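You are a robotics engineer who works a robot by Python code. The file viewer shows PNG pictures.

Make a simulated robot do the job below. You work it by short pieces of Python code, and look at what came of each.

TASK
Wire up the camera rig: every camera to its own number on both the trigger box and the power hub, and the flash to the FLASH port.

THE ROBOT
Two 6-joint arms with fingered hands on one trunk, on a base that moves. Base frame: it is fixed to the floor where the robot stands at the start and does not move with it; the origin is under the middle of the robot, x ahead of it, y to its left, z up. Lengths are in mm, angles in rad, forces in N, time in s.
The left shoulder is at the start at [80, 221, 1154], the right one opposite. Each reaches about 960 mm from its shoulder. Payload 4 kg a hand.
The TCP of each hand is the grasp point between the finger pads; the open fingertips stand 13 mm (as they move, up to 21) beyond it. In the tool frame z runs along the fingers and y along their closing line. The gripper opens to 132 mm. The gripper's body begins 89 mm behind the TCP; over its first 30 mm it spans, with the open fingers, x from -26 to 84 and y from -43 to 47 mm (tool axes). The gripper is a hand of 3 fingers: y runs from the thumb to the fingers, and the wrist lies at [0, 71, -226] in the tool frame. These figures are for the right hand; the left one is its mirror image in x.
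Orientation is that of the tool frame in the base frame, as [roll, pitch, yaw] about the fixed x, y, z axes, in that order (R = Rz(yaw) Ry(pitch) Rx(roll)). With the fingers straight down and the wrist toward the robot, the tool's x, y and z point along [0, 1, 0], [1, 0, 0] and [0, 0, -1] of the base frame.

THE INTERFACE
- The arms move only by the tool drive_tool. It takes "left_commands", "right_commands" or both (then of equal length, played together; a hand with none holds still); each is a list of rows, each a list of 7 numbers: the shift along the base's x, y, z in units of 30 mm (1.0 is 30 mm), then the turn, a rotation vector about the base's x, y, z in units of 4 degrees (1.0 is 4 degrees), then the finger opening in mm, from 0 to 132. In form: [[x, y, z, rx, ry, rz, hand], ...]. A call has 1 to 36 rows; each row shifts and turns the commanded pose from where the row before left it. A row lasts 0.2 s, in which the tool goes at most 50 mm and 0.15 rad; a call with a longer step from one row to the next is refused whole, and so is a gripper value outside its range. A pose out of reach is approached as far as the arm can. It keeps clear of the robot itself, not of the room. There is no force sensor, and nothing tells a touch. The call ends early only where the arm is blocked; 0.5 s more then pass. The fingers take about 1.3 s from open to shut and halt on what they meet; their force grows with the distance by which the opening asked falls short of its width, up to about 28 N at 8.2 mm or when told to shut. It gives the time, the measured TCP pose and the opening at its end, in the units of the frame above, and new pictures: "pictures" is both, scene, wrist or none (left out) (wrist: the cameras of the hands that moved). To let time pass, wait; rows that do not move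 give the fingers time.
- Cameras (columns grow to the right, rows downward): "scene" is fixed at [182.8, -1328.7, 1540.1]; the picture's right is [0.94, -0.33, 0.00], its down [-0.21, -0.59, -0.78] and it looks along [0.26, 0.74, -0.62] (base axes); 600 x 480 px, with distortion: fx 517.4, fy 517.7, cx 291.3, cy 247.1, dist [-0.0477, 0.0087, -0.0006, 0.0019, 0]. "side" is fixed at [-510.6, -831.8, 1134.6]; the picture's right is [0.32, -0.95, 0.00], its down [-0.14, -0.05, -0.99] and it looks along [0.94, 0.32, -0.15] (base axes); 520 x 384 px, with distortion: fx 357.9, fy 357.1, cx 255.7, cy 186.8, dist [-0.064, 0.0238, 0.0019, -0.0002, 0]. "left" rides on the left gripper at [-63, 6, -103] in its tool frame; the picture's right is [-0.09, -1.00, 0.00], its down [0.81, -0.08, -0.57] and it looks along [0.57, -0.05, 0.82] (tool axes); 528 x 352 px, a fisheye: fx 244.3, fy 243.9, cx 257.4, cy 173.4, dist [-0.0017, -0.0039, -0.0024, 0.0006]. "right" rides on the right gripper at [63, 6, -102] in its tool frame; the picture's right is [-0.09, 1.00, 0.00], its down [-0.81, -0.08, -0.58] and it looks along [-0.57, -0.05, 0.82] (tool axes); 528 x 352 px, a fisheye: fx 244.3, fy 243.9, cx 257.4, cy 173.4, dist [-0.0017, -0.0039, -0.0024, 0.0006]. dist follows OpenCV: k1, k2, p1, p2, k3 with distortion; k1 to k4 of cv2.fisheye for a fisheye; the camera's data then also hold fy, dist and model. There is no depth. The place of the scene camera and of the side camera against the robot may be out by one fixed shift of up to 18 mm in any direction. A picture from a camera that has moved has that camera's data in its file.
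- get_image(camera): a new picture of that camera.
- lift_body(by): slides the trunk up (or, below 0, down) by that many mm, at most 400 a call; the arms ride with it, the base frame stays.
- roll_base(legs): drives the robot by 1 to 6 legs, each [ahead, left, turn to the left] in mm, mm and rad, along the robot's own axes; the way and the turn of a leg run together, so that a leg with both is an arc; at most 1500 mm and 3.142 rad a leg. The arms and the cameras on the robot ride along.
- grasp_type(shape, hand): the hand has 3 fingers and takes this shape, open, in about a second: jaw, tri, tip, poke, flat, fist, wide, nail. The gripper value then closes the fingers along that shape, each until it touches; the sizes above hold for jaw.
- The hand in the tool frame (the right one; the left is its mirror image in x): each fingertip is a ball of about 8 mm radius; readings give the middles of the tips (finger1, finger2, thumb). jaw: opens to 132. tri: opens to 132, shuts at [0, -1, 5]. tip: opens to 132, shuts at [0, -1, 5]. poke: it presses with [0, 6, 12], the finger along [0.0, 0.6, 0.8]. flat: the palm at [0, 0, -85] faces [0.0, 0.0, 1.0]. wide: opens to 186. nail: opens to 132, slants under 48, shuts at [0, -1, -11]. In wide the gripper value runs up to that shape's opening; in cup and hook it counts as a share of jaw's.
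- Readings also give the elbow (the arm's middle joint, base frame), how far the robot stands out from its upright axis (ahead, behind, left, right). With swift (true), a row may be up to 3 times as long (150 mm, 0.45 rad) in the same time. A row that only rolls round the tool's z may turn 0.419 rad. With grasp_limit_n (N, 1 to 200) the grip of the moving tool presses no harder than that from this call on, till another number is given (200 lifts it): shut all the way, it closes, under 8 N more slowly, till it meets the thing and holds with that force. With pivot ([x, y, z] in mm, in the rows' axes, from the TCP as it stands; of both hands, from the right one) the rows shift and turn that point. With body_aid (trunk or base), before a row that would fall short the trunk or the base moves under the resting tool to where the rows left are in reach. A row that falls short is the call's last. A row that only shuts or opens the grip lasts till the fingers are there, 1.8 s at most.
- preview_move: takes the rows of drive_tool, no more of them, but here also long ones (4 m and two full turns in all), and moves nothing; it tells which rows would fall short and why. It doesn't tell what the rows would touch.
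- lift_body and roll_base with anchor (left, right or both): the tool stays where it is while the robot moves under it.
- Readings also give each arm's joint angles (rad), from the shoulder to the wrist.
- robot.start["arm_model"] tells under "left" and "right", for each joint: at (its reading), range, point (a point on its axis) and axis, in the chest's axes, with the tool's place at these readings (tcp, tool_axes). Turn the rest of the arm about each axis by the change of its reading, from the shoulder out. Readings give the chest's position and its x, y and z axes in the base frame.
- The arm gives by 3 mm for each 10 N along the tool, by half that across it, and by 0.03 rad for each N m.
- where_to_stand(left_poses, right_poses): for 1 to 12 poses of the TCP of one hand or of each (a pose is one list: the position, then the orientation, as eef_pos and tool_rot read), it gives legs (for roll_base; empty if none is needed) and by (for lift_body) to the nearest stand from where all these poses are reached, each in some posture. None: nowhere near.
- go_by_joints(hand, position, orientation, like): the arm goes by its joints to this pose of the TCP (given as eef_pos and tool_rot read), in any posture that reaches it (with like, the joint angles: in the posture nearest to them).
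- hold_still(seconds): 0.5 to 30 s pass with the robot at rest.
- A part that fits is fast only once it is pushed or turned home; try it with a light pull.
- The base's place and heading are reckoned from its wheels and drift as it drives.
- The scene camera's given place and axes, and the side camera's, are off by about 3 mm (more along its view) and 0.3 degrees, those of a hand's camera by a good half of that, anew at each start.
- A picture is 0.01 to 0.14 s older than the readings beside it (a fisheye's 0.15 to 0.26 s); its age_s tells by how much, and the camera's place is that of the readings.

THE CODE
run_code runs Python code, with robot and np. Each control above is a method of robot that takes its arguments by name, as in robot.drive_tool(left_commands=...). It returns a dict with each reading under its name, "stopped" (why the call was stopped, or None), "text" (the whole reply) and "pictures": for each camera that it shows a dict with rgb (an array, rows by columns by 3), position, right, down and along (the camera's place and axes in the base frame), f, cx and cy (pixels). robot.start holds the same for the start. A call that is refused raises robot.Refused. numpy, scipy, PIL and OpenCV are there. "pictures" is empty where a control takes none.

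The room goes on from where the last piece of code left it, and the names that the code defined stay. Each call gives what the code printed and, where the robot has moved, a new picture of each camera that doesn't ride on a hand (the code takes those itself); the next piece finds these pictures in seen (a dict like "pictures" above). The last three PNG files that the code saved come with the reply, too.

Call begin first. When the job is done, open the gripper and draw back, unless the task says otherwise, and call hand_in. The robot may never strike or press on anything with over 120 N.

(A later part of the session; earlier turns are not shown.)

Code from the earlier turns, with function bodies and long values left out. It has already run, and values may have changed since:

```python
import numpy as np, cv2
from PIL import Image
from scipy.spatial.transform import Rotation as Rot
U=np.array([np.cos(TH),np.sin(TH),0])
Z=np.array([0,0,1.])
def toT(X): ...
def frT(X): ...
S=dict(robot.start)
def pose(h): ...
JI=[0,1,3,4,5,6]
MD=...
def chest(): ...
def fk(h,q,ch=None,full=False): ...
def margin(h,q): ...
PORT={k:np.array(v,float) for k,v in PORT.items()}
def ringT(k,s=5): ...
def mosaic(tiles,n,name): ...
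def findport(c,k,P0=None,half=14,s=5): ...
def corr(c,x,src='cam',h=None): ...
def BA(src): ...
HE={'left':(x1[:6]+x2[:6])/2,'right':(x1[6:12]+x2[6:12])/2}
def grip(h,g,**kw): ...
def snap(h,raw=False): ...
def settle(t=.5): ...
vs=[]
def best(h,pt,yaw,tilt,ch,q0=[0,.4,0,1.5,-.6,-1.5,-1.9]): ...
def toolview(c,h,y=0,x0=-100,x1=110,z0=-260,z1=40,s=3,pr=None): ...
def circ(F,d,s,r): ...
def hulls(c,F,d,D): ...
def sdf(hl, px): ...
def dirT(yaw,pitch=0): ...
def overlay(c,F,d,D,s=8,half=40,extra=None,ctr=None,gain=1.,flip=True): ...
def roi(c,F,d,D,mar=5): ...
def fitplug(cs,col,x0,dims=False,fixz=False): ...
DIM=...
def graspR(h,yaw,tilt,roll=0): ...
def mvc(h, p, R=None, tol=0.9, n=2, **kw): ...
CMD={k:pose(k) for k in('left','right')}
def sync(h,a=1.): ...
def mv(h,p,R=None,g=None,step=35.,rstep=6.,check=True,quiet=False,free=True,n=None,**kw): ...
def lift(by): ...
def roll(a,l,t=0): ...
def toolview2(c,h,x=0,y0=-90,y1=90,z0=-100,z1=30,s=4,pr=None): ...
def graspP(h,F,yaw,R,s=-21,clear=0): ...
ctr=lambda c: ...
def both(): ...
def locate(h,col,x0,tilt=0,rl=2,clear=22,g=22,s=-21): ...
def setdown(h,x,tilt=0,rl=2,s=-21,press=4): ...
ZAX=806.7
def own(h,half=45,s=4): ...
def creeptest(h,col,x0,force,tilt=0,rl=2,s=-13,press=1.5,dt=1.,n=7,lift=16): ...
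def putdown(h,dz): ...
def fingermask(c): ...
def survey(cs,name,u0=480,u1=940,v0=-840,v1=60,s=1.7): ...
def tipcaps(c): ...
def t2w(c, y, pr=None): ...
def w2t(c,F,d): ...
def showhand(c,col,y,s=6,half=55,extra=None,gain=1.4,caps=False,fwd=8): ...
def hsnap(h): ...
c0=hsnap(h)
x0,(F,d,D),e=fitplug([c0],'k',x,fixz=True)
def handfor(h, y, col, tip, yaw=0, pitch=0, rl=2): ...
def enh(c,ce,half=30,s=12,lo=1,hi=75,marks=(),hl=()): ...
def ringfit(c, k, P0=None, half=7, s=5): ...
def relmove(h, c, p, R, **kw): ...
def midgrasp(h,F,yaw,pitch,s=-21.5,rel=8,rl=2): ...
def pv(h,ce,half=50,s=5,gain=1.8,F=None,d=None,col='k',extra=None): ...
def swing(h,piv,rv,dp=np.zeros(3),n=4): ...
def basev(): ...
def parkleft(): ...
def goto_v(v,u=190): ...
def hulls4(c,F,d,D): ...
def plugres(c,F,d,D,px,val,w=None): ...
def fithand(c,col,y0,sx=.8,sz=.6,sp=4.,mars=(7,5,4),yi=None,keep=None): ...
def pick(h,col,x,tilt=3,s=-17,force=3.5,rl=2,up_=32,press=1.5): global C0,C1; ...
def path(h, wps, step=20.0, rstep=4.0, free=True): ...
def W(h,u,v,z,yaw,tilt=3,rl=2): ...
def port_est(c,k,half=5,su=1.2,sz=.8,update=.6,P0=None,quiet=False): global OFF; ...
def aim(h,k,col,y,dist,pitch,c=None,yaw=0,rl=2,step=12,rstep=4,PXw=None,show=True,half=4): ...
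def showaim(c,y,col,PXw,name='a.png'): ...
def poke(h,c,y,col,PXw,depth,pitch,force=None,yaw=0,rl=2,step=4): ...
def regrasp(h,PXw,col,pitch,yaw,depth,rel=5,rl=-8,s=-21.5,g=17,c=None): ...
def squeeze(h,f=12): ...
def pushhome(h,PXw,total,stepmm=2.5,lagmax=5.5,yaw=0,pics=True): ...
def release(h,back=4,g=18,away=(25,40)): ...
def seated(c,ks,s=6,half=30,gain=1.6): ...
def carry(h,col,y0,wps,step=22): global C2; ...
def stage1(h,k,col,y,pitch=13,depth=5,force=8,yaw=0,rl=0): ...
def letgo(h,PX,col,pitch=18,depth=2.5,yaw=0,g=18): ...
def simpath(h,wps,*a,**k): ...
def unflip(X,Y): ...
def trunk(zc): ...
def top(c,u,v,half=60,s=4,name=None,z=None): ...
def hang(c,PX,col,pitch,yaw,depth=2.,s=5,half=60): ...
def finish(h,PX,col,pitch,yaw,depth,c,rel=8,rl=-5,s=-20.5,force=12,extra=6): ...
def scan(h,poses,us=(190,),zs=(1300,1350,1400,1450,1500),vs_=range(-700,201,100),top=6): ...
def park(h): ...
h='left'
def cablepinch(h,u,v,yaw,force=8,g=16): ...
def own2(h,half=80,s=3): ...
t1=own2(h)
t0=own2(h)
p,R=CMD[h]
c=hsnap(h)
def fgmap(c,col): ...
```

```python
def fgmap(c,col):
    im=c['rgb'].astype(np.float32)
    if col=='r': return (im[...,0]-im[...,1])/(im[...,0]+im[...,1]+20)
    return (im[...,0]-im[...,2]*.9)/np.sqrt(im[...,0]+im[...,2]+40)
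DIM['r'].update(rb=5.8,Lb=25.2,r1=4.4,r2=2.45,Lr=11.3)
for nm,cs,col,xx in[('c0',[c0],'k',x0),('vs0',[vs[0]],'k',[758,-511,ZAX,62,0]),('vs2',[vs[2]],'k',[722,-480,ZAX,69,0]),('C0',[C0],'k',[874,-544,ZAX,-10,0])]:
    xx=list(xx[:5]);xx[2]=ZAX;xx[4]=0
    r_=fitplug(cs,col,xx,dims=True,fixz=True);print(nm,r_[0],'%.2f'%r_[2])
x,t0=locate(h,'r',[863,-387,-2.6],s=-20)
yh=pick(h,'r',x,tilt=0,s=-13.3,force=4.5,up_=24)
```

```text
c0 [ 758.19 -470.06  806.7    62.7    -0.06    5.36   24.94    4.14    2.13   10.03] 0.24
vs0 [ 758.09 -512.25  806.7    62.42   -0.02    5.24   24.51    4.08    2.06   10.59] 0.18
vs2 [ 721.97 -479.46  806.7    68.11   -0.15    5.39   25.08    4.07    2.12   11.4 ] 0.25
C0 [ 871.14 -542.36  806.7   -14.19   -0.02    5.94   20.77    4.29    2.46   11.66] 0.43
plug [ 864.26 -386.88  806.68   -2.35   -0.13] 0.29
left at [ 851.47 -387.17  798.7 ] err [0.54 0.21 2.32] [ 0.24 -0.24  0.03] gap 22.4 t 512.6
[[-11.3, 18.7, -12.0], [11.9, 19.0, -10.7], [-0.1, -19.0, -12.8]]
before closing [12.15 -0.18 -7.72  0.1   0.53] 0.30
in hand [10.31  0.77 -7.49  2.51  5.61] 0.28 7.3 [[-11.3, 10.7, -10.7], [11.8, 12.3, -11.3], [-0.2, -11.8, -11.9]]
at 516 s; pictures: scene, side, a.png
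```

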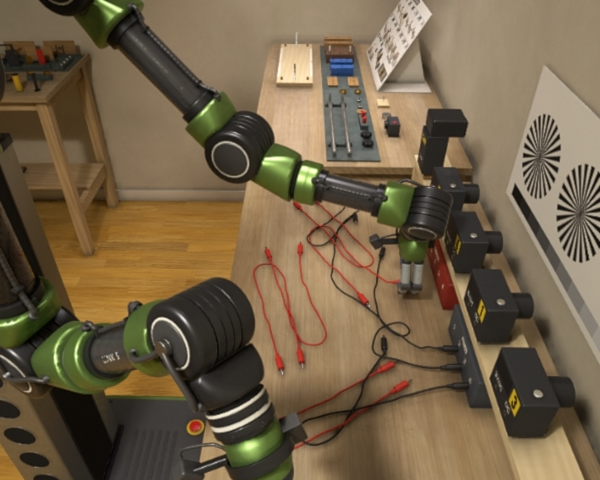

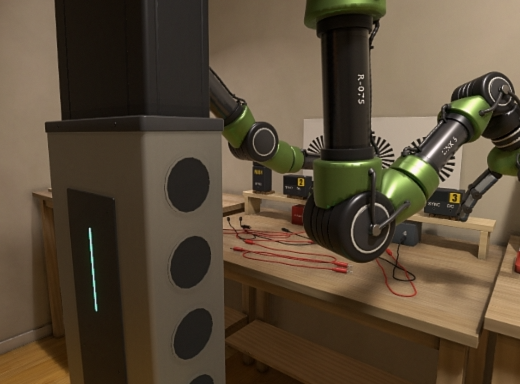

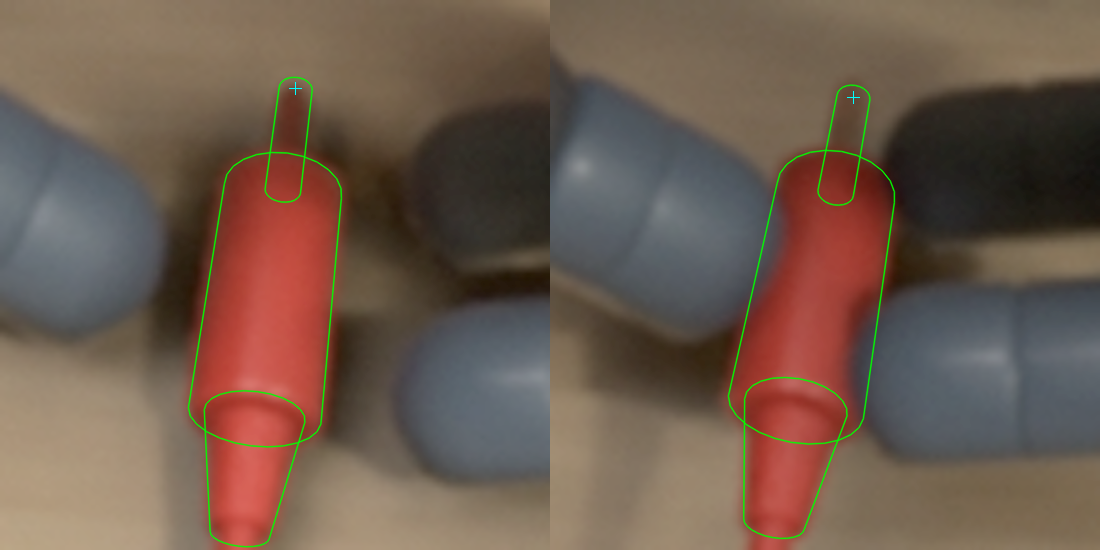

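```python
DIM['k'].update(rb=5.35,Lb=24.9,r1=4.1,r2=2.15,Lr=10.7)
yh=np.array([12.,.7,-8.,2.3,.5])
OFF=np.array([1.5,0,0.])
c,PX=aim(h,'T4','r',yh,22,8,rl=0,half=7)
c,PX=aim(h,'T4','r',yh,8,8,c,PXw=PX,rl=0)
showaim(c,yh,'r',PX)
```

```text
port T4 [ 920.47 -409.38  825.73] score 0.61 shift [ 0.6  -1.56  0.43]
  tip to port: along 23.3, left -1.5, up 0.4 gap 7.2
port T4 [ 920.83 -409.11  825.67] score 0.41 shift [ 0.6  -0.35  0.37]
  tip to port: along 8.4, left -0.5, up -0.5 gap 7.2
at 520 s; pictures: scene, side, a.png
```

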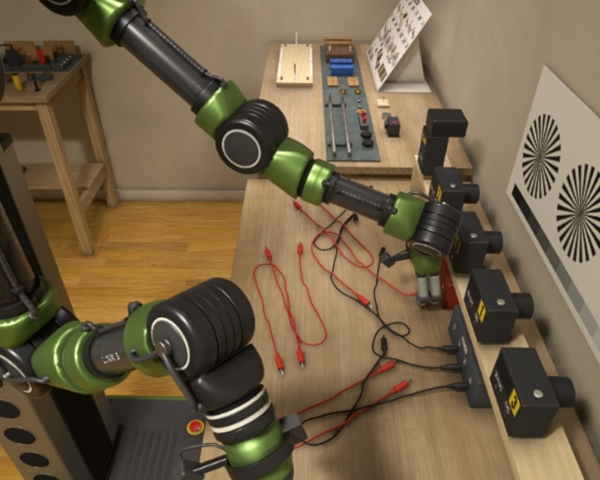

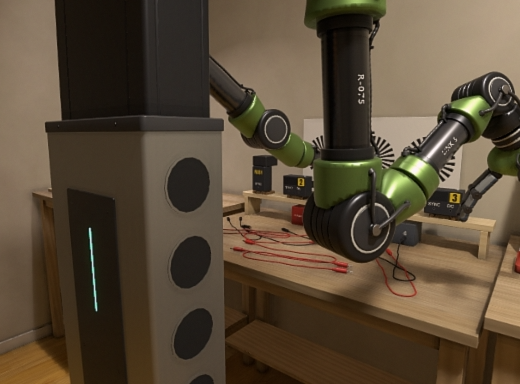

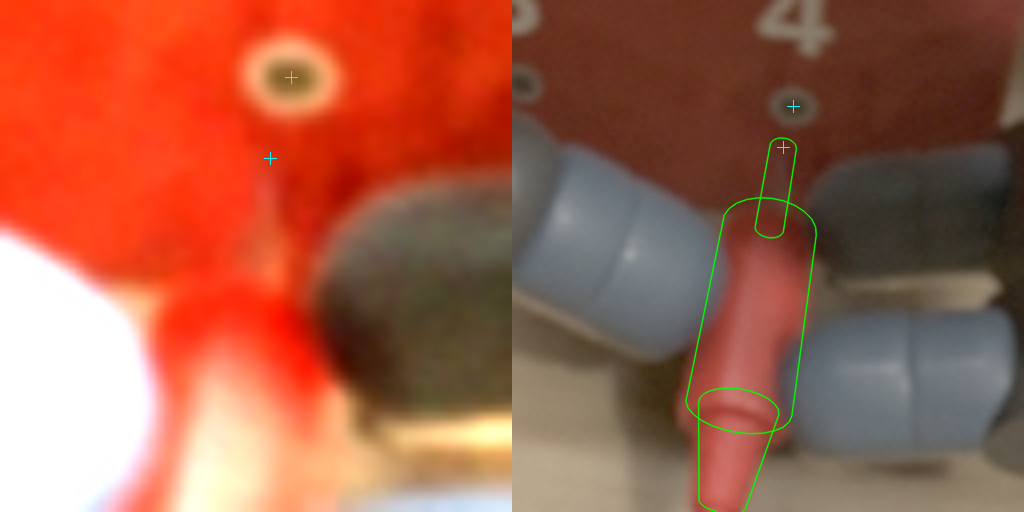

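```python
def cmp(cs,col,y,s=5,half=48):
    return np.hstack([showhand(k,col,y,s=s,half=half,gain=1.6) for k in cs])
Image.fromarray(cmp([C0,C1,c],'r',yh)).save('a.png')
```

```text
at 520 s; pictures: a.png
```

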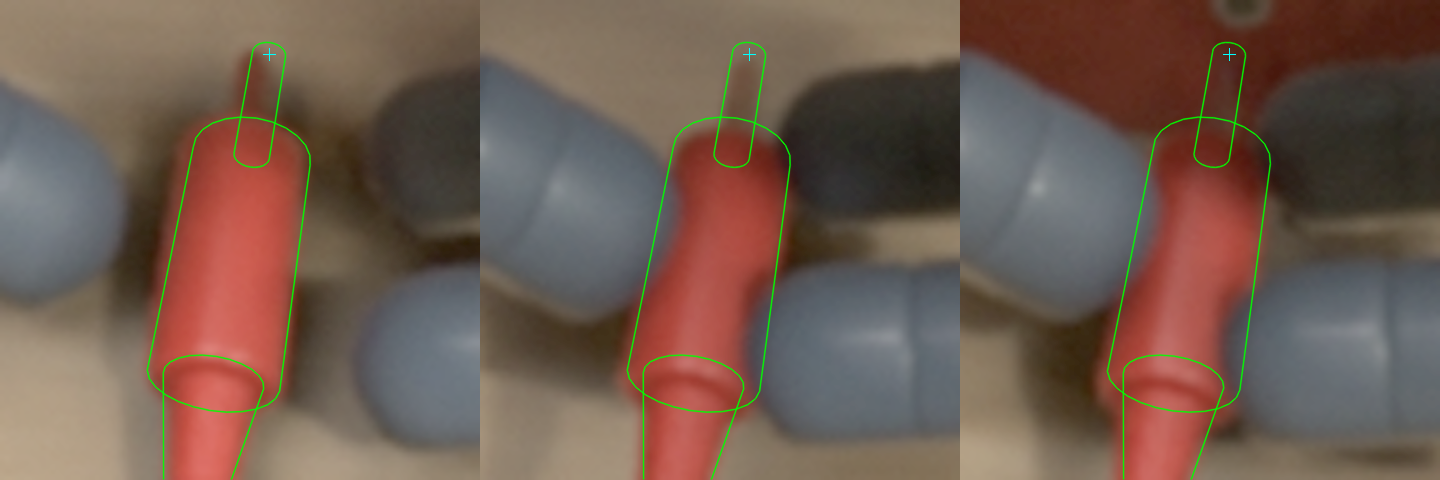

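```python
def laydown(h,u,v,yaw=0,z=None):
    R=graspR(h,yaw,0,2);p=frT([u,v,799.5 if z is None else z])
    path(h,[(p+Z*14,R),(p,R)],step=10,free=False);grip(h,22,grasp_limit_n=200);mv(h,p+Z*22,R,step=10,quiet=True)
laydown(h,845,-400)
c=hsnap(h)
ims=[showhand(k,'r',yh,s=5,half=60,caps=True,gain=1.7) for k in(C0,c)]
Image.fromarray(np.hstack(ims)).save('a.png');print(HE)
```

```text
path end [ 844.47 -401.24  798.9 ] gap 7.2 t 521.6
{'left': array([-0.28, -0.94,  0.16,  0.3 , -0.2 ,  0.16]), 'right': array([-0.4 , -0.43, -3.4 ,  0.51,  0.18,  0.1 ])}
at 524 s; pictures: scene, side, a.png
```

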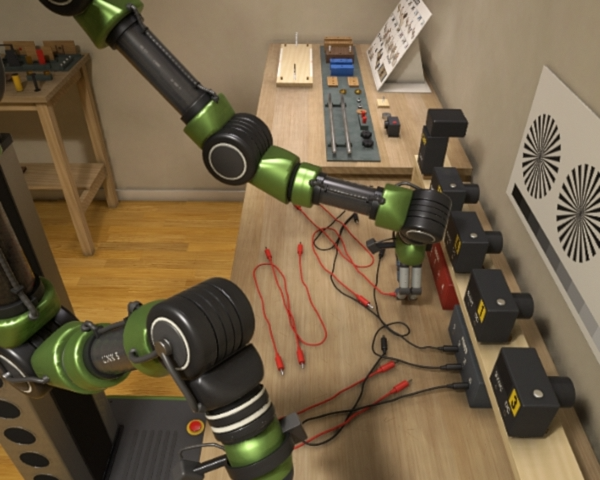

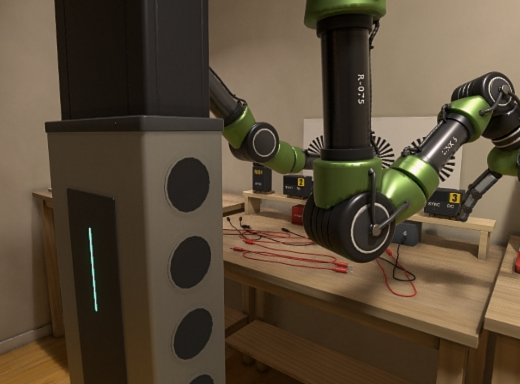

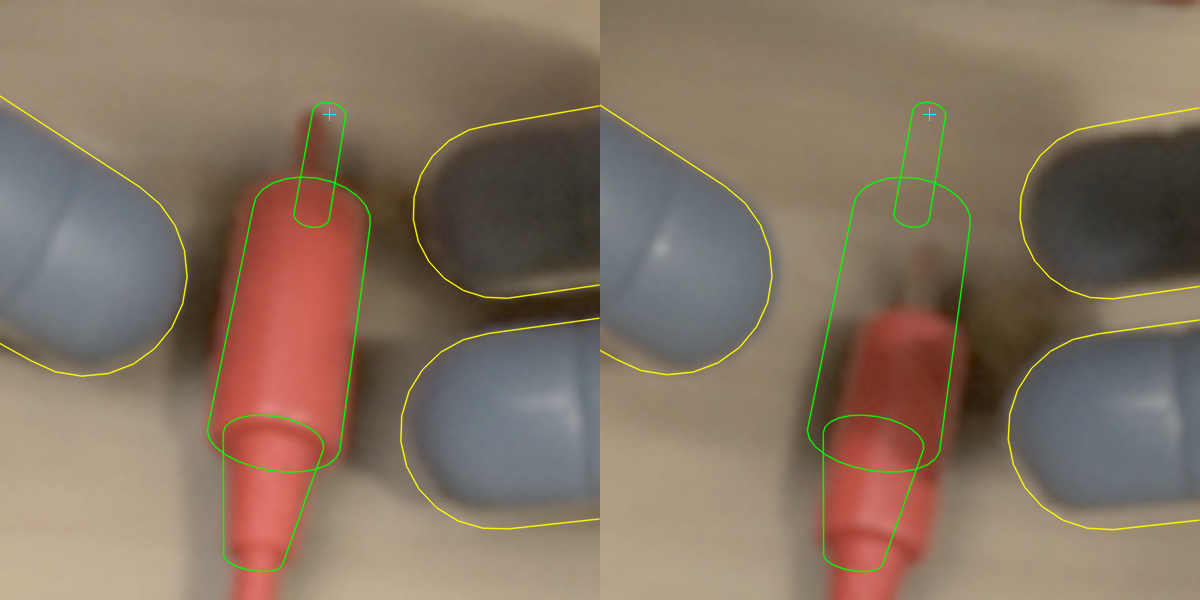

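```python
def pick(h,col,x,tilt=0,sx=14.2,force=4.5,rl=2,up_=24,press=1.5,trust=True):
    global C0,C1
    sg=-1 if h=='right' else 1
    setdown(h,x,tilt,rl,-(sx+.5),press)
    for it in range(3):
        C0=hsnap(h);x0,(F,d,D),e=fitplug([C0],col,[x[0],x[1],C0['tcp'][2]+7.7,x[3],0],fixz=True);y0=w2t(C0,F,d);print('before closing',y0,'%.2f'%e)
        err=abs(y0[0])-sx
        if abs(err)<.8 or e>.45 or not trust or it==2: break
        p,R=CMD[h];dd=dirT(x[3])*err
        path(h,[(p+Z*5,R),(p+Z*5+dd,R),(p+dd,R)],step=5,free=False)
    grip(h,0,grasp_limit_n=force)
    if S[h+'_finger_gap']>12: grip(h,0)
    p,R=CMD[h];mv(h,p+Z*up_,R,step=8,quiet=True);settle()
    C1=hsnap(h);y1,e=fithand(C1,col,y0,yi=[y0[0],-.3,y0[2],-1,y0[4]],sp=2.5);print('in hand',y1,'%.2f'%e,S[h+'_finger_gap'])
    Image.fromarray(cmp([C0,C1],col,y1,s=4,half=52)).save('a.png')
    return y1
x,t0=locate(h,'r',[855,-400,-1],s=-20)
yh=pick(h,'r',x)
```

```text
plug [ 855.25 -400.6   806.68   -4.     -0.19] 0.28
left at [ 840.53 -399.3   799.4 ] err [0.02 1.32 3.02] [ 0.25  0.1  -0.1 ] gap 21.7 t 527.4
[[-12.3, 19.9, -10.3], [12.2, 19.1, -9.9], [0.0, -18.9, -13.3]]
before closing [15.14  0.31 -7.73 -0.23  0.38] 0.32
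path end [ 841.79 -399.79  800.2 ] gap 21.9 t 528.5
before closing [13.75 -0.2  -7.69 -0.3   0.42] 0.32
in hand [12.94 -0.08 -7.83 -0.34  5.07] 0.28 7.0
at 531 s; pictures: scene, side, a.png
```

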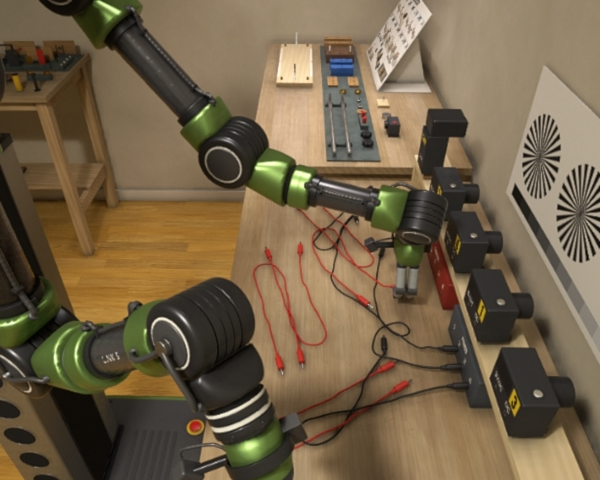

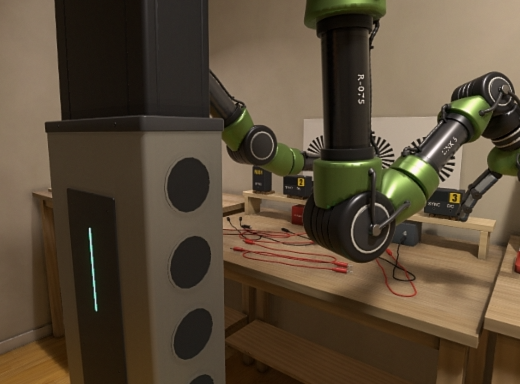

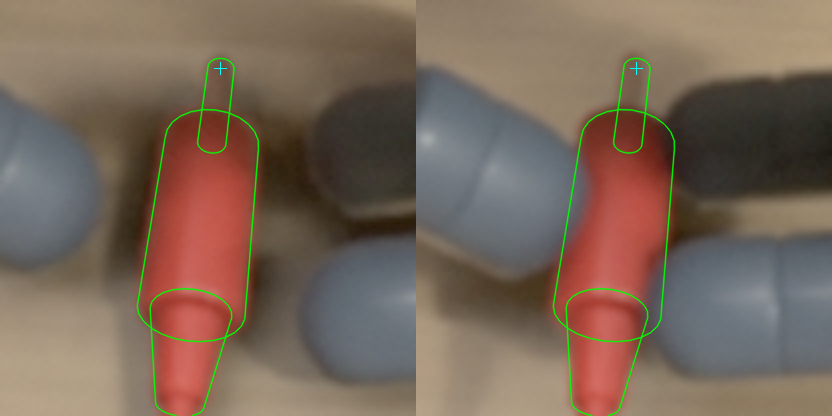

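```python
def inhand(c,col,ref=None):
    c0_,y0=REF if ref is None else ref
    a=dict(c0_);a['tips']=c['tips']
    ya,_=fithand(a,col,y0,sp=3);yb,e=fithand(c,col,y0,yi=[y0[0],-.3,y0[2],-1,y0[4]],sp=3)
    y=y0+(yb-ya);y[1]=yb[1];y[3]=yb[3]
    print('in hand',y,'%.2f'%e,'gap',S[c['h']+'_finger_gap']);return y
REF=(C0,np.array([13.75,-.2,-7.69,-.3,.42]))
yh=inhand(C1,'r')
c,PX=aim(h,'T4','r',yh,20,8,rl=0,half=5)
c,PX=aim(h,'T4','r',yh,7,8,c,PXw=PX,rl=0)
F,d=t2w(c,yh)
Image.fromarray(np.hstack([enh(c,F+d*9,s=8,half=26,hi=60,marks=[PX,F+d*14]),cmp([C1,c],'r',yh,s=4,half=52)])).save('a.png')
```

```text
in hand [12.97 -0.08 -8.57 -0.36  0.75] 0.28 gap 7.0
port T4 [ 920.38 -409.15  825.41] score 0.60 shift [ 0.15 -0.39  0.11]
  tip to port: along 20.8, left -0.6, up -0.3 gap 7.0
port T4 [ 920.92 -408.96  825.67] score 0.38 shift [0.6  0.04 0.37]
  tip to port: along 6.1, left -0.0, up 0.8 gap 7.0
at 535 s; pictures: scene, side, a.png
```

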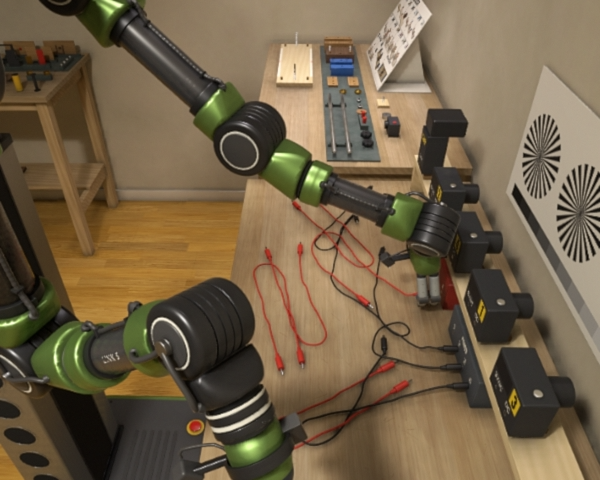

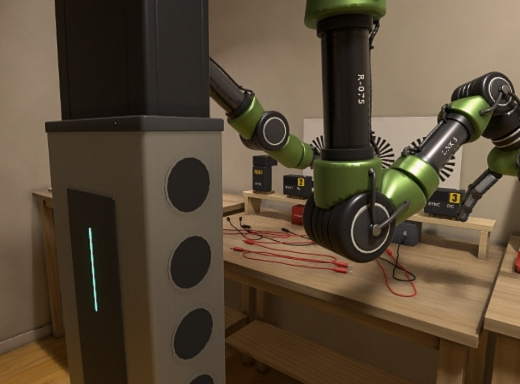

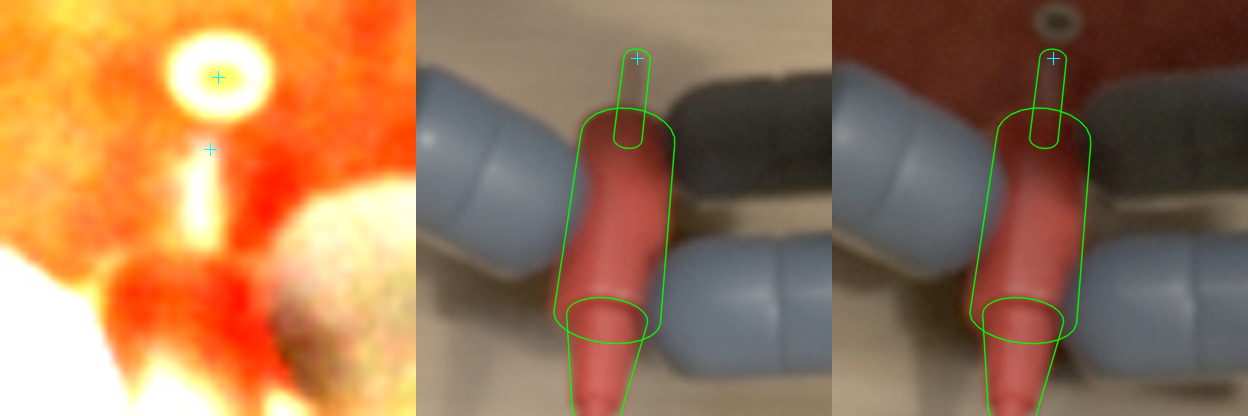

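```python
yh=np.array([13.6,-.2,-7.85,-.6,.6])
c=poke(h,c,yh,'r',PX,4,8,rl=0)
F,d=t2w(c,yh)
Image.fromarray(np.hstack([enh(c,F+d*9,s=8,half=26,hi=60,marks=[PX,F+d*14]),cmp([C1,c],'r',yh,s=4,half=52)])).save('a.png')
```

```text
left at [ 896.84 -409.54  814.3 ] err [-0.92 -0.19  0.11] [-0.18 -0.05 -0.02] gap 6.8 t 536.8
  model tip rel. port [ 2.46 -0.11 -0.47] [[-11.5, 11.0, -10.5], [11.9, 11.0, -9.7], [-0.3, -12.7, -13.2]]
at 537 s; pictures: scene, side, a.png
```

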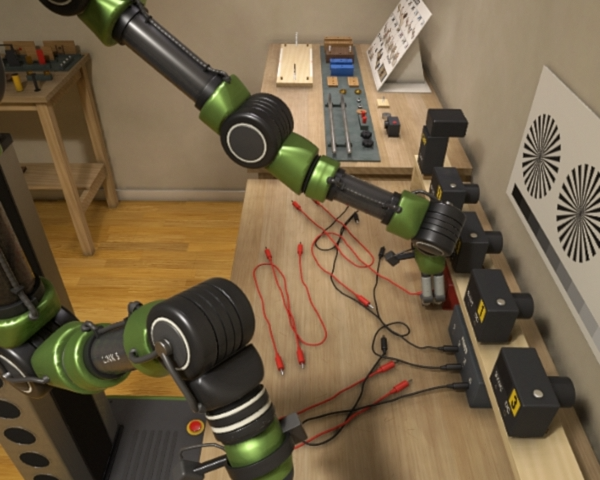

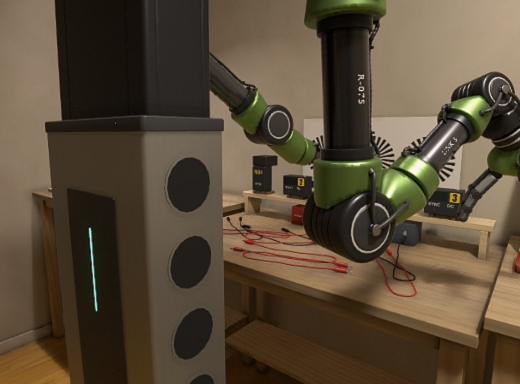

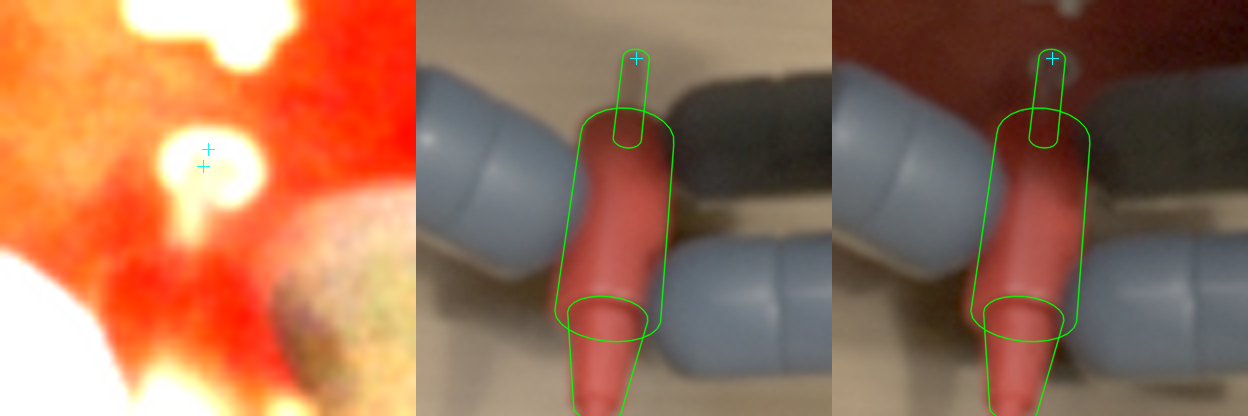

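```python
def feed(h,c,y,col,PX,total,force=None,stepmm=2.5,pitch=0,lagmax=5.5,ref=None):
    tiles=[];dd=dirT(0,pitch)
    for i in range(int(round(total/stepmm))):
        p,R=CMD[h];kw={} if force is None else dict(grasp_limit_n=force)
        mv(h,p+dd*stepmm,R,step=1.3,free=False,quiet=True,**kw);c=hsnap(h)
        F,d=t2w(c,y);lag=(CMD[h][0]-c['tcp'])@U
        print('  feed: model depth %.1f lag %.1f gap %.1f'%((F+d*DIM[col]['Lp']-PX)@U,lag,S[h+'_finger_gap']))
        tiles.append(showhand(c,col,y,s=3,half=52,gain=1.7,extra=[PX]))
        if lag>lagmax or S[h+'_finger_gap']<3: break
    return c,tiles
c,tiles=feed(h,c,yh,'r',PX,7.5,force=8,pitch=2)
mosaic(tiles,3,'a.png')
```

```text
feed: model depth 5.5 lag -0.0 gap 6.4
  feed: model depth 7.2 lag 0.8 gap 6.3
  feed: model depth 10.2 lag 0.3 gap 5.7
at 539 s; pictures: scene, side, a.png
```

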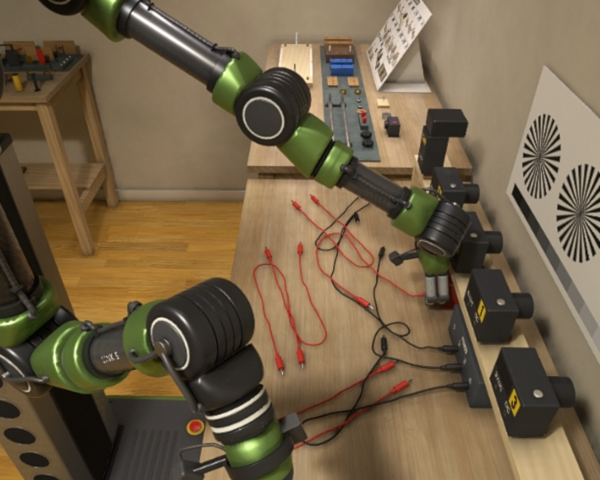

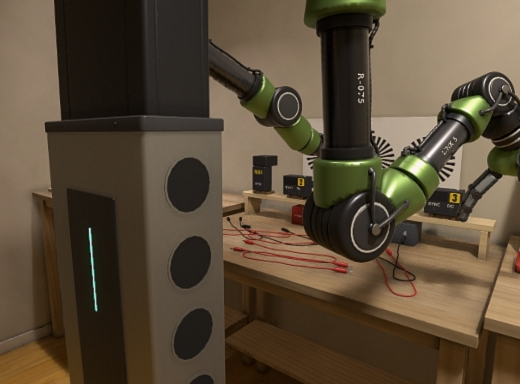

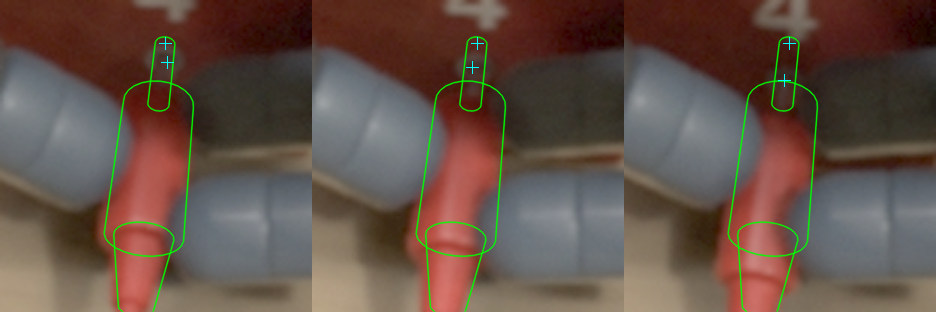

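```python
grip(h,18,grasp_limit_n=200);p,R=CMD[h];mv(h,p-U*8+Z*2,R,step=4,free=False,quiet=True);settle()
c=hsnap(h)
def hang(c,PX,col,pitch,yaw,depth=2.,s=5,half=60):
    d=dirT(yaw,pitch);F=PX-d*(DIM[col]['Lp']-depth)
    return overlay(c,F,d,DIM[col],s=s,half=half,gain=1.7,extra=[PX],ctr=PX-U*22-Z*5)
mosaic([hang(c,PX,'r',12,-3,3),hang(c,PX,'r',22,-3,3)],2,'a.png')
```

```text
Traceback (most recent call last):
  File "code105", line 2, in <module>
    grip(h,18,grasp_limit_n=200);p,R=CMD[h];mv(h,p-U*8+Z*2,R,step=4,free=False,quiet=True);settle()
                                            ~~^^^^^^^^^^^^^^^^^^^^^^^^^^^^^^^^^^^^^^^^^^^^
  File "code26", line 12, in mv
    if e>0.01: raise Exception('unreachable %s margin %.2f err %.3f q %s'%(h,w,e,q[JI]))
               ^^^^^^^^^^^^^^^^^^^^^^^^^^^^^^^^^^^^^^^^^^^^^^^^^^^^^^^^^^^^^^^^^^^^^^^^^
Exception: unreachable left margin 0.00 err 2.779 q [-0.29  1.17  0.2  -0.94 -1.25  3.  ]
at 541 s; pictures: scene, side
```

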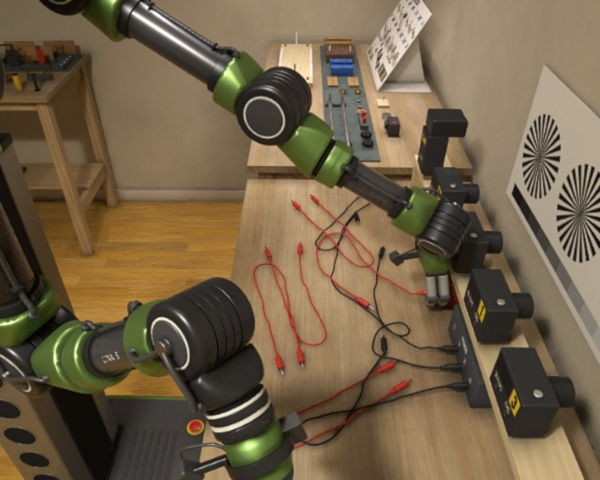

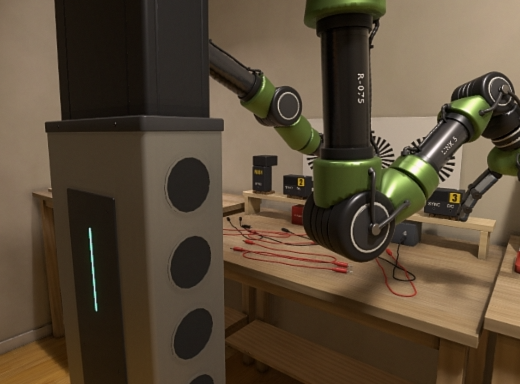

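```python
print(S['left_joint angles'],toT(chest()[0]),toT(CMD[h][0]),toT(pose(h)[0]),toT(fk(h,S['left_joint angles'])[0]))
c=hsnap(h)
def hang(c,PX,col,pitch,yaw,depth=2.,s=5,half=60):
    d=dirT(yaw,pitch);F=PX-d*(DIM[col]['Lp']-depth)
    return overlay(c,F,d,DIM[col],s=s,half=half,gain=1.7,extra=[PX],ctr=PX-U*22-Z*5)
mosaic([hang(c,PX,'r',12,-3,3),hang(c,PX,'r',22,-3,3)],2,'a.png')
```

```text
[-0.309, 0.958, 0.0, 0.192, -0.731, -1.332, -0.965] [ 198.31 -506.84 1397.1 ] [ 905.25 -409.35  814.45] [ 905.29 -407.86  813.3 ] [ 907.08 -407.22  814.75]
at 541 s; pictures: a.png
```

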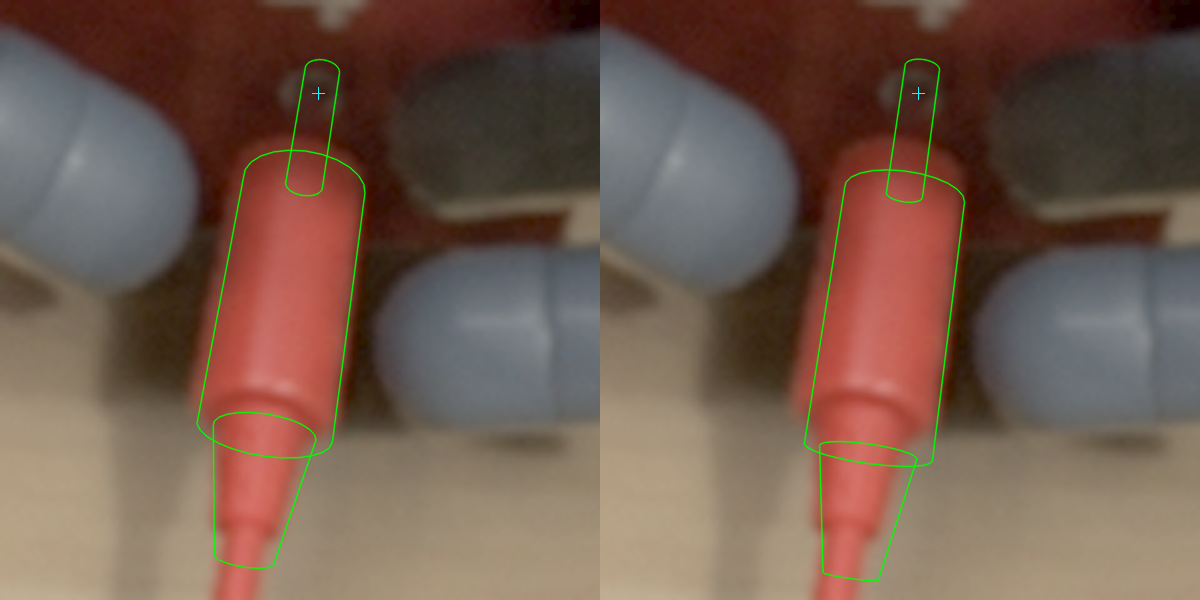

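```python
def ik(h,p,R,q0,ch=None,it=60):
    q=np.array(q0,float);rg=MD[h]['rg']
    ch=ch if ch is not None else chest()
    def er(q):
        pp,RR,pts,axs=fk(h,q,ch,True)
        return np.r_[(p-pp)/300,Rot.from_matrix(R@RR.T).as_rotvec()],np.r_[np.cross(axs,pp-pts).T/300,axs.T]
    e,J=er(q);lam=1e-3
    for _ in range(it):
        if np.linalg.norm(e)<1e-4: break
        dq=J.T@np.linalg.solve(J@J.T+lam*np.eye(6),e)
        n=np.abs(dq).max()
        if n>.4: dq*=.4/n
        q2=q.copy();q2[JI]+=dq;q2=np.clip(q2,rg[:,0],rg[:,1]);e2,J2=er(q2)
        if np.linalg.norm(e2)<np.linalg.norm(e): q,e,J=q2,e2,J2;lam=max(lam/3,1e-6)
        else:
            lam*=5
            if lam>100: break
    return q,np.linalg.norm(e)
c,tiles=finish(h,PX,'r',5,-2.5,3.7,c,rel=8,rl=0,s=-20.5,extra=5)
mosaic(tiles,3,'a.png')
```

```text
Traceback (most recent call last):
  File "code90", line 3, in finish
    c,t0=regrasp(h,PX,col,pitch,yaw,depth,rel=rel,rl=rl,s=s,g=17,c=c)
         ~~~~~~~^^^^^^^^^^^^^^^^^^^^^^^^^^^^^^^^^^^^^^^^^^^^^^^^^^^^^
  File "code65", line 6, in regrasp
    else: relmove(h,c,p,R,step=4,rstep=3,g=g,quiet=True)
          ~~~~~~~^^^^^^^^^^^^^^^^^^^^^^^^^^^^^^^^^^^^^^^
  File "code46", line 5, in relmove
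    return mv(h,p0+(p-c['tcp']),R@c['R'].T@R0,free=False,**kw)
  File "code26", line 12, in mv
    if e>0.01: raise Exception('unreachable %s margin %.2f err %.3f q %s'%(h,w,e,q[JI]))
               ^^^^^^^^^^^^^^^^^^^^^^^^^^^^^^^^^^^^^^^^^^^^^^^^^^^^^^^^^^^^^^^^^^^^^^^^^
Exception: unreachable left margin 0.00 err 0.058 q [-0.33  1.01  0.03 -0.79 -1.24 -0.85]
at 541 s; pictures: none, as the robot has not moved
```

```python
p,R=CMD[h];path(h,[(p-U*4+Z*12,R),(p-U*40+Z*100,R)],step=12);lift(-70)
d=dirT(-2.5,5);F=PX-d*10.3
p,R=midgrasp(h,F,-2.5,5,-20.5,8,0)
mv(h,p-U*12+Z*22,R,quiet=True);settle();c=hsnap(h);port_est(c,'T3');
PX2=frT(PORT['T4']+OFF);print(toT(PX),toT(PX2))
mosaic([hang(c,PX,'r',5,-2.5,3.7)],1,'a.png')
```

```text
Traceback (most recent call last):
  File "code108", line 2, in <module>
    p,R=CMD[h];path(h,[(p-U*4+Z*12,R),(p-U*40+Z*100,R)],step=12);lift(-70)
               ~~~~^^^^^^^^^^^^^^^^^^^^^^^^^^^^^^^^^^^^^^^^^^^^^
  File "code58", line 5, in path
    if e>.01: raise Exception('unreachable path margin %.2f err %.3f %s'%(w,e,q[JI]))
              ^^^^^^^^^^^^^^^^^^^^^^^^^^^^^^^^^^^^^^^^^^^^^^^^^^^^^^^^^^^^^^^^^^^^^^^
Exception: unreachable path margin 0.00 err 0.204 [-0.34  1.15  0.03 -0.72 -1.5  -1.01]
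at 541 s; pictures: none, as the robot has not moved
```

```python
def _simpath(h,wps,ch=None,q=None,p=None,R=None,verbose=True):
    dp=np.zeros(3);dR=np.eye(3)
    if q is None:
        q=np.array(S[h+'_joint angles']);p,R=pose(h);pm,Rm=fk(h,q);dp=pm-p;dR=Rm@R.T
    worst=9;emax=0
    for p1,R1 in wps:
        rv=Rot.from_matrix(R1@R.T).as_rotvec()
        n=max(2,int(max(np.linalg.norm(p1-p)/40,np.linalg.norm(rv)/.15))+1)
        for i in range(1,n+1):
            tp,tR=p+(p1-p)*i/n+dp,dR@Rot.from_rotvec(rv*i/n).as_matrix()@R
            q2,e=ik(h,tp,tR,q,ch)
            if e>1e-3 and q2[3]<.3:
                q3,e3=ik(h,tp,tR,q+np.array([0,-.25,0,.5,0,-.2,0]),ch)
                if e3<e: q2,e=q3,e3
            q=q2;worst=min(worst,margin(h,q));emax=max(emax,e)
        p,R=p1,R1
        if verbose: print(toT(p),q[JI],'margin %.2f err %.3f'%(worst,emax))
    return q,worst,emax
p,R=CMD[h];path(h,[(p-U*4+Z*12,R),(p-U*40+Z*100,R)],step=12);lift(-70)
d=dirT(-2.5,5);F=PX-d*10.3
p,R=midgrasp(h,F,-2.5,5,-20.5,8,0)
mv(h,p-U*12+Z*22,R,quiet=True);settle();c=hsnap(h);port_est(c,'T3');
PX2=frT(PORT['T4']+OFF);print(toT(PX),toT(PX2))
mosaic([hang(c,PX,'r',5,-2.5,3.7)],1,'a.png')
```

```text
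path end [ 866.01 -408.52  914.8 ] gap 19.0 t 543.9
port T3 [ 922.39 -373.23  826.5 ] score 0.19 shift [ 1.94 -3.6   1.2 ]
[ 920.92 -408.96  825.67] [ 920.32 -409.    825.3 ]
at 546 s; pictures: scene, side, a.png
```

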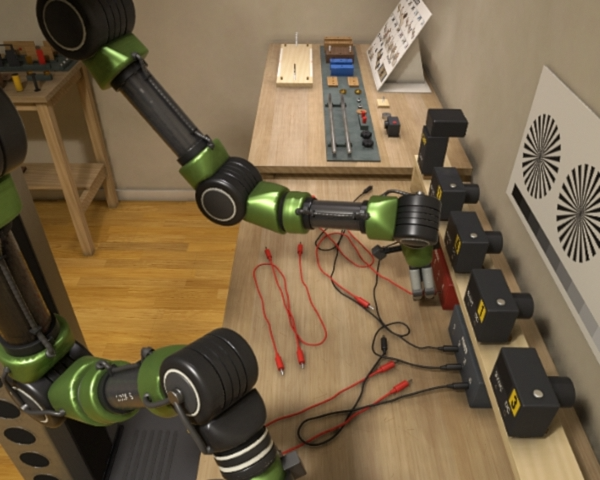

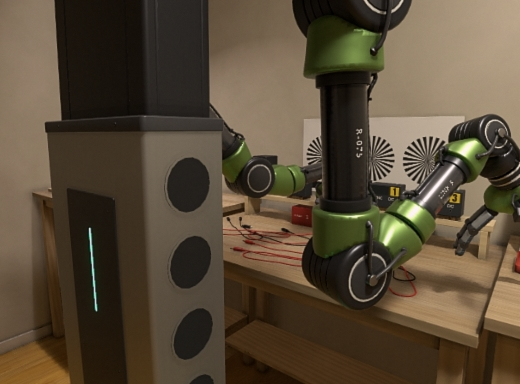

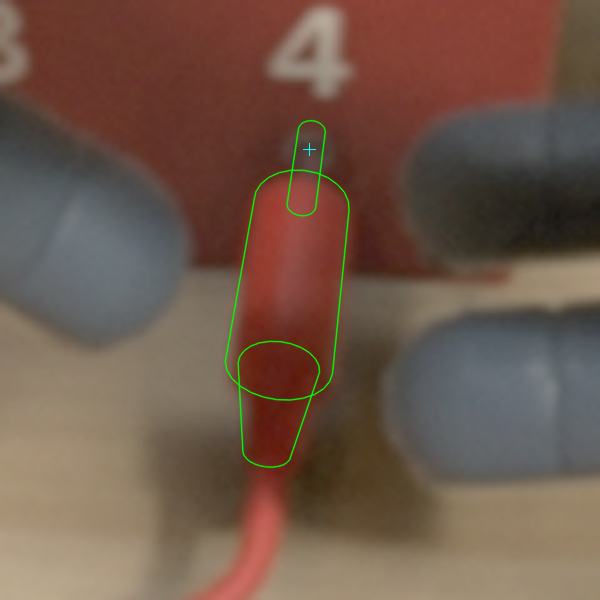

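```python
c,tiles=finish(h,PX,'r',6.5,-1.5,3.5,c,rel=8,rl=0,s=-20.5,extra=5)
mosaic(tiles,3,'a.png')
```

```text
plug in tool [19.37 -0.04 -9.85 -0.02  7.95]
  gap 6.6 [[-12.3, 10.8, -10.9], [11.6, 12.3, -11.7], [0.4, -10.8, -13.3]]
swing err [ 0.07  0.26 -1.03] 6.5
  push 2.5 tcp-port -27.2 lag 2.3 gap 6.5
  push 5.0 tcp-port -24.0 lag 1.6 gap 6.5
  push 7.5 tcp-port -22.9 lag 3.0 gap 6.5
  push 10.0 tcp-port -20.9 lag 3.5 gap 6.6
  push 12.5 tcp-port -18.2 lag 3.3 gap 6.9
  push 15.0 tcp-port -16.7 lag 4.3 gap 6.9
  push 17.5 tcp-port -16.4 lag 6.5 gap 7.0
at 557 s; pictures: scene, side, a.png
```

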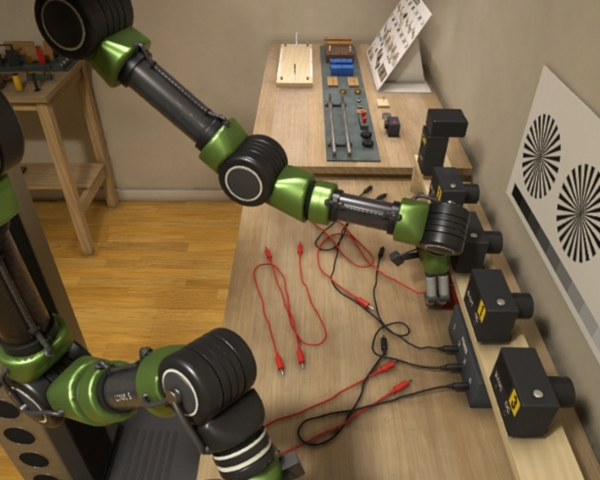

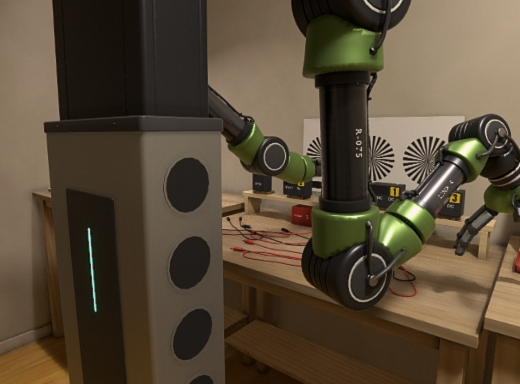

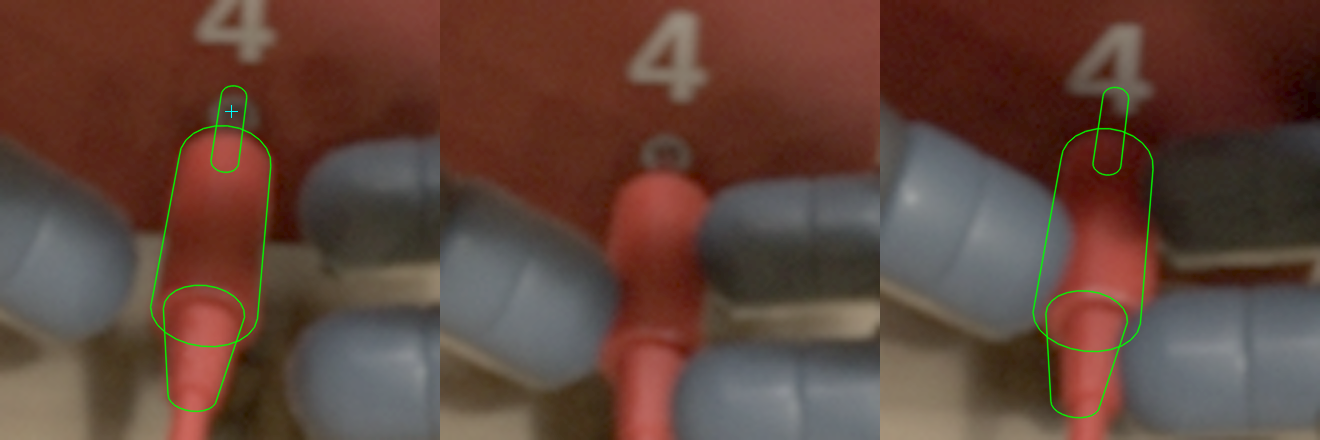

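```python
p,R=CMD[h];mv(h,p-U*5.5,R,step=3,free=False,quiet=True);grip(h,17,grasp_limit_n=200);c=hsnap(h)
c,t0=regrasp(h,PX,'r',0,0,14,rel=7,rl=0,s=-22,g=17,c=c);cA=c;pA=CMD[h]
squeeze(h,22);t1=pv(h,PX-U*14,half=55,s=4)
tiles,lag=pushhome(h,PX,8,stepmm=2,lagmax=6.5);t2=pv(h,PX-U*14,half=55,s=4)
p,R=CMD[h];mv(h,p-U*lag,R,step=3,free=False,quiet=True);grip(h,17,grasp_limit_n=200);mv(h,*pA,step=3,free=False,quiet=True);settle()
cB=hsnap(h)
def pair(cs,PX,col,s=6,half=45):
    return np.hstack([overlay(k,PX,U,DIM[col],s=s,half=half,gain=1.7,ctr=PX-U*10+Z*3) for k in cs])
mosaic([t0,t1,t2],3,'a.png');Image.fromarray(pair([cA,cB],PX,'r')).save('b.png')
```

```text
plug in tool [20.64 -2.11 -9.52 -0.1   7.08]
  gap 7.4 [[-12.3, 6.7, -11.0], [12.2, 7.5, -12.8], [-0.2, -13.7, -13.9]]
  push 2.0 tcp-port -19.4 lag 1.1 gap 7.4
  push 4.0 tcp-port -19.4 lag 3.0 gap 7.5
  push 6.0 tcp-port -18.8 lag 4.4 gap 7.5
  push 8.0 tcp-port -18.5 lag 6.1 gap 7.5
  gap 7.5 [[-12.3, 6.7, -11.0], [12.2, 7.5, -12.8], [-0.4, -13.7, -13.9]]
at 568 s; pictures: scene, side, a.png, b.png
```

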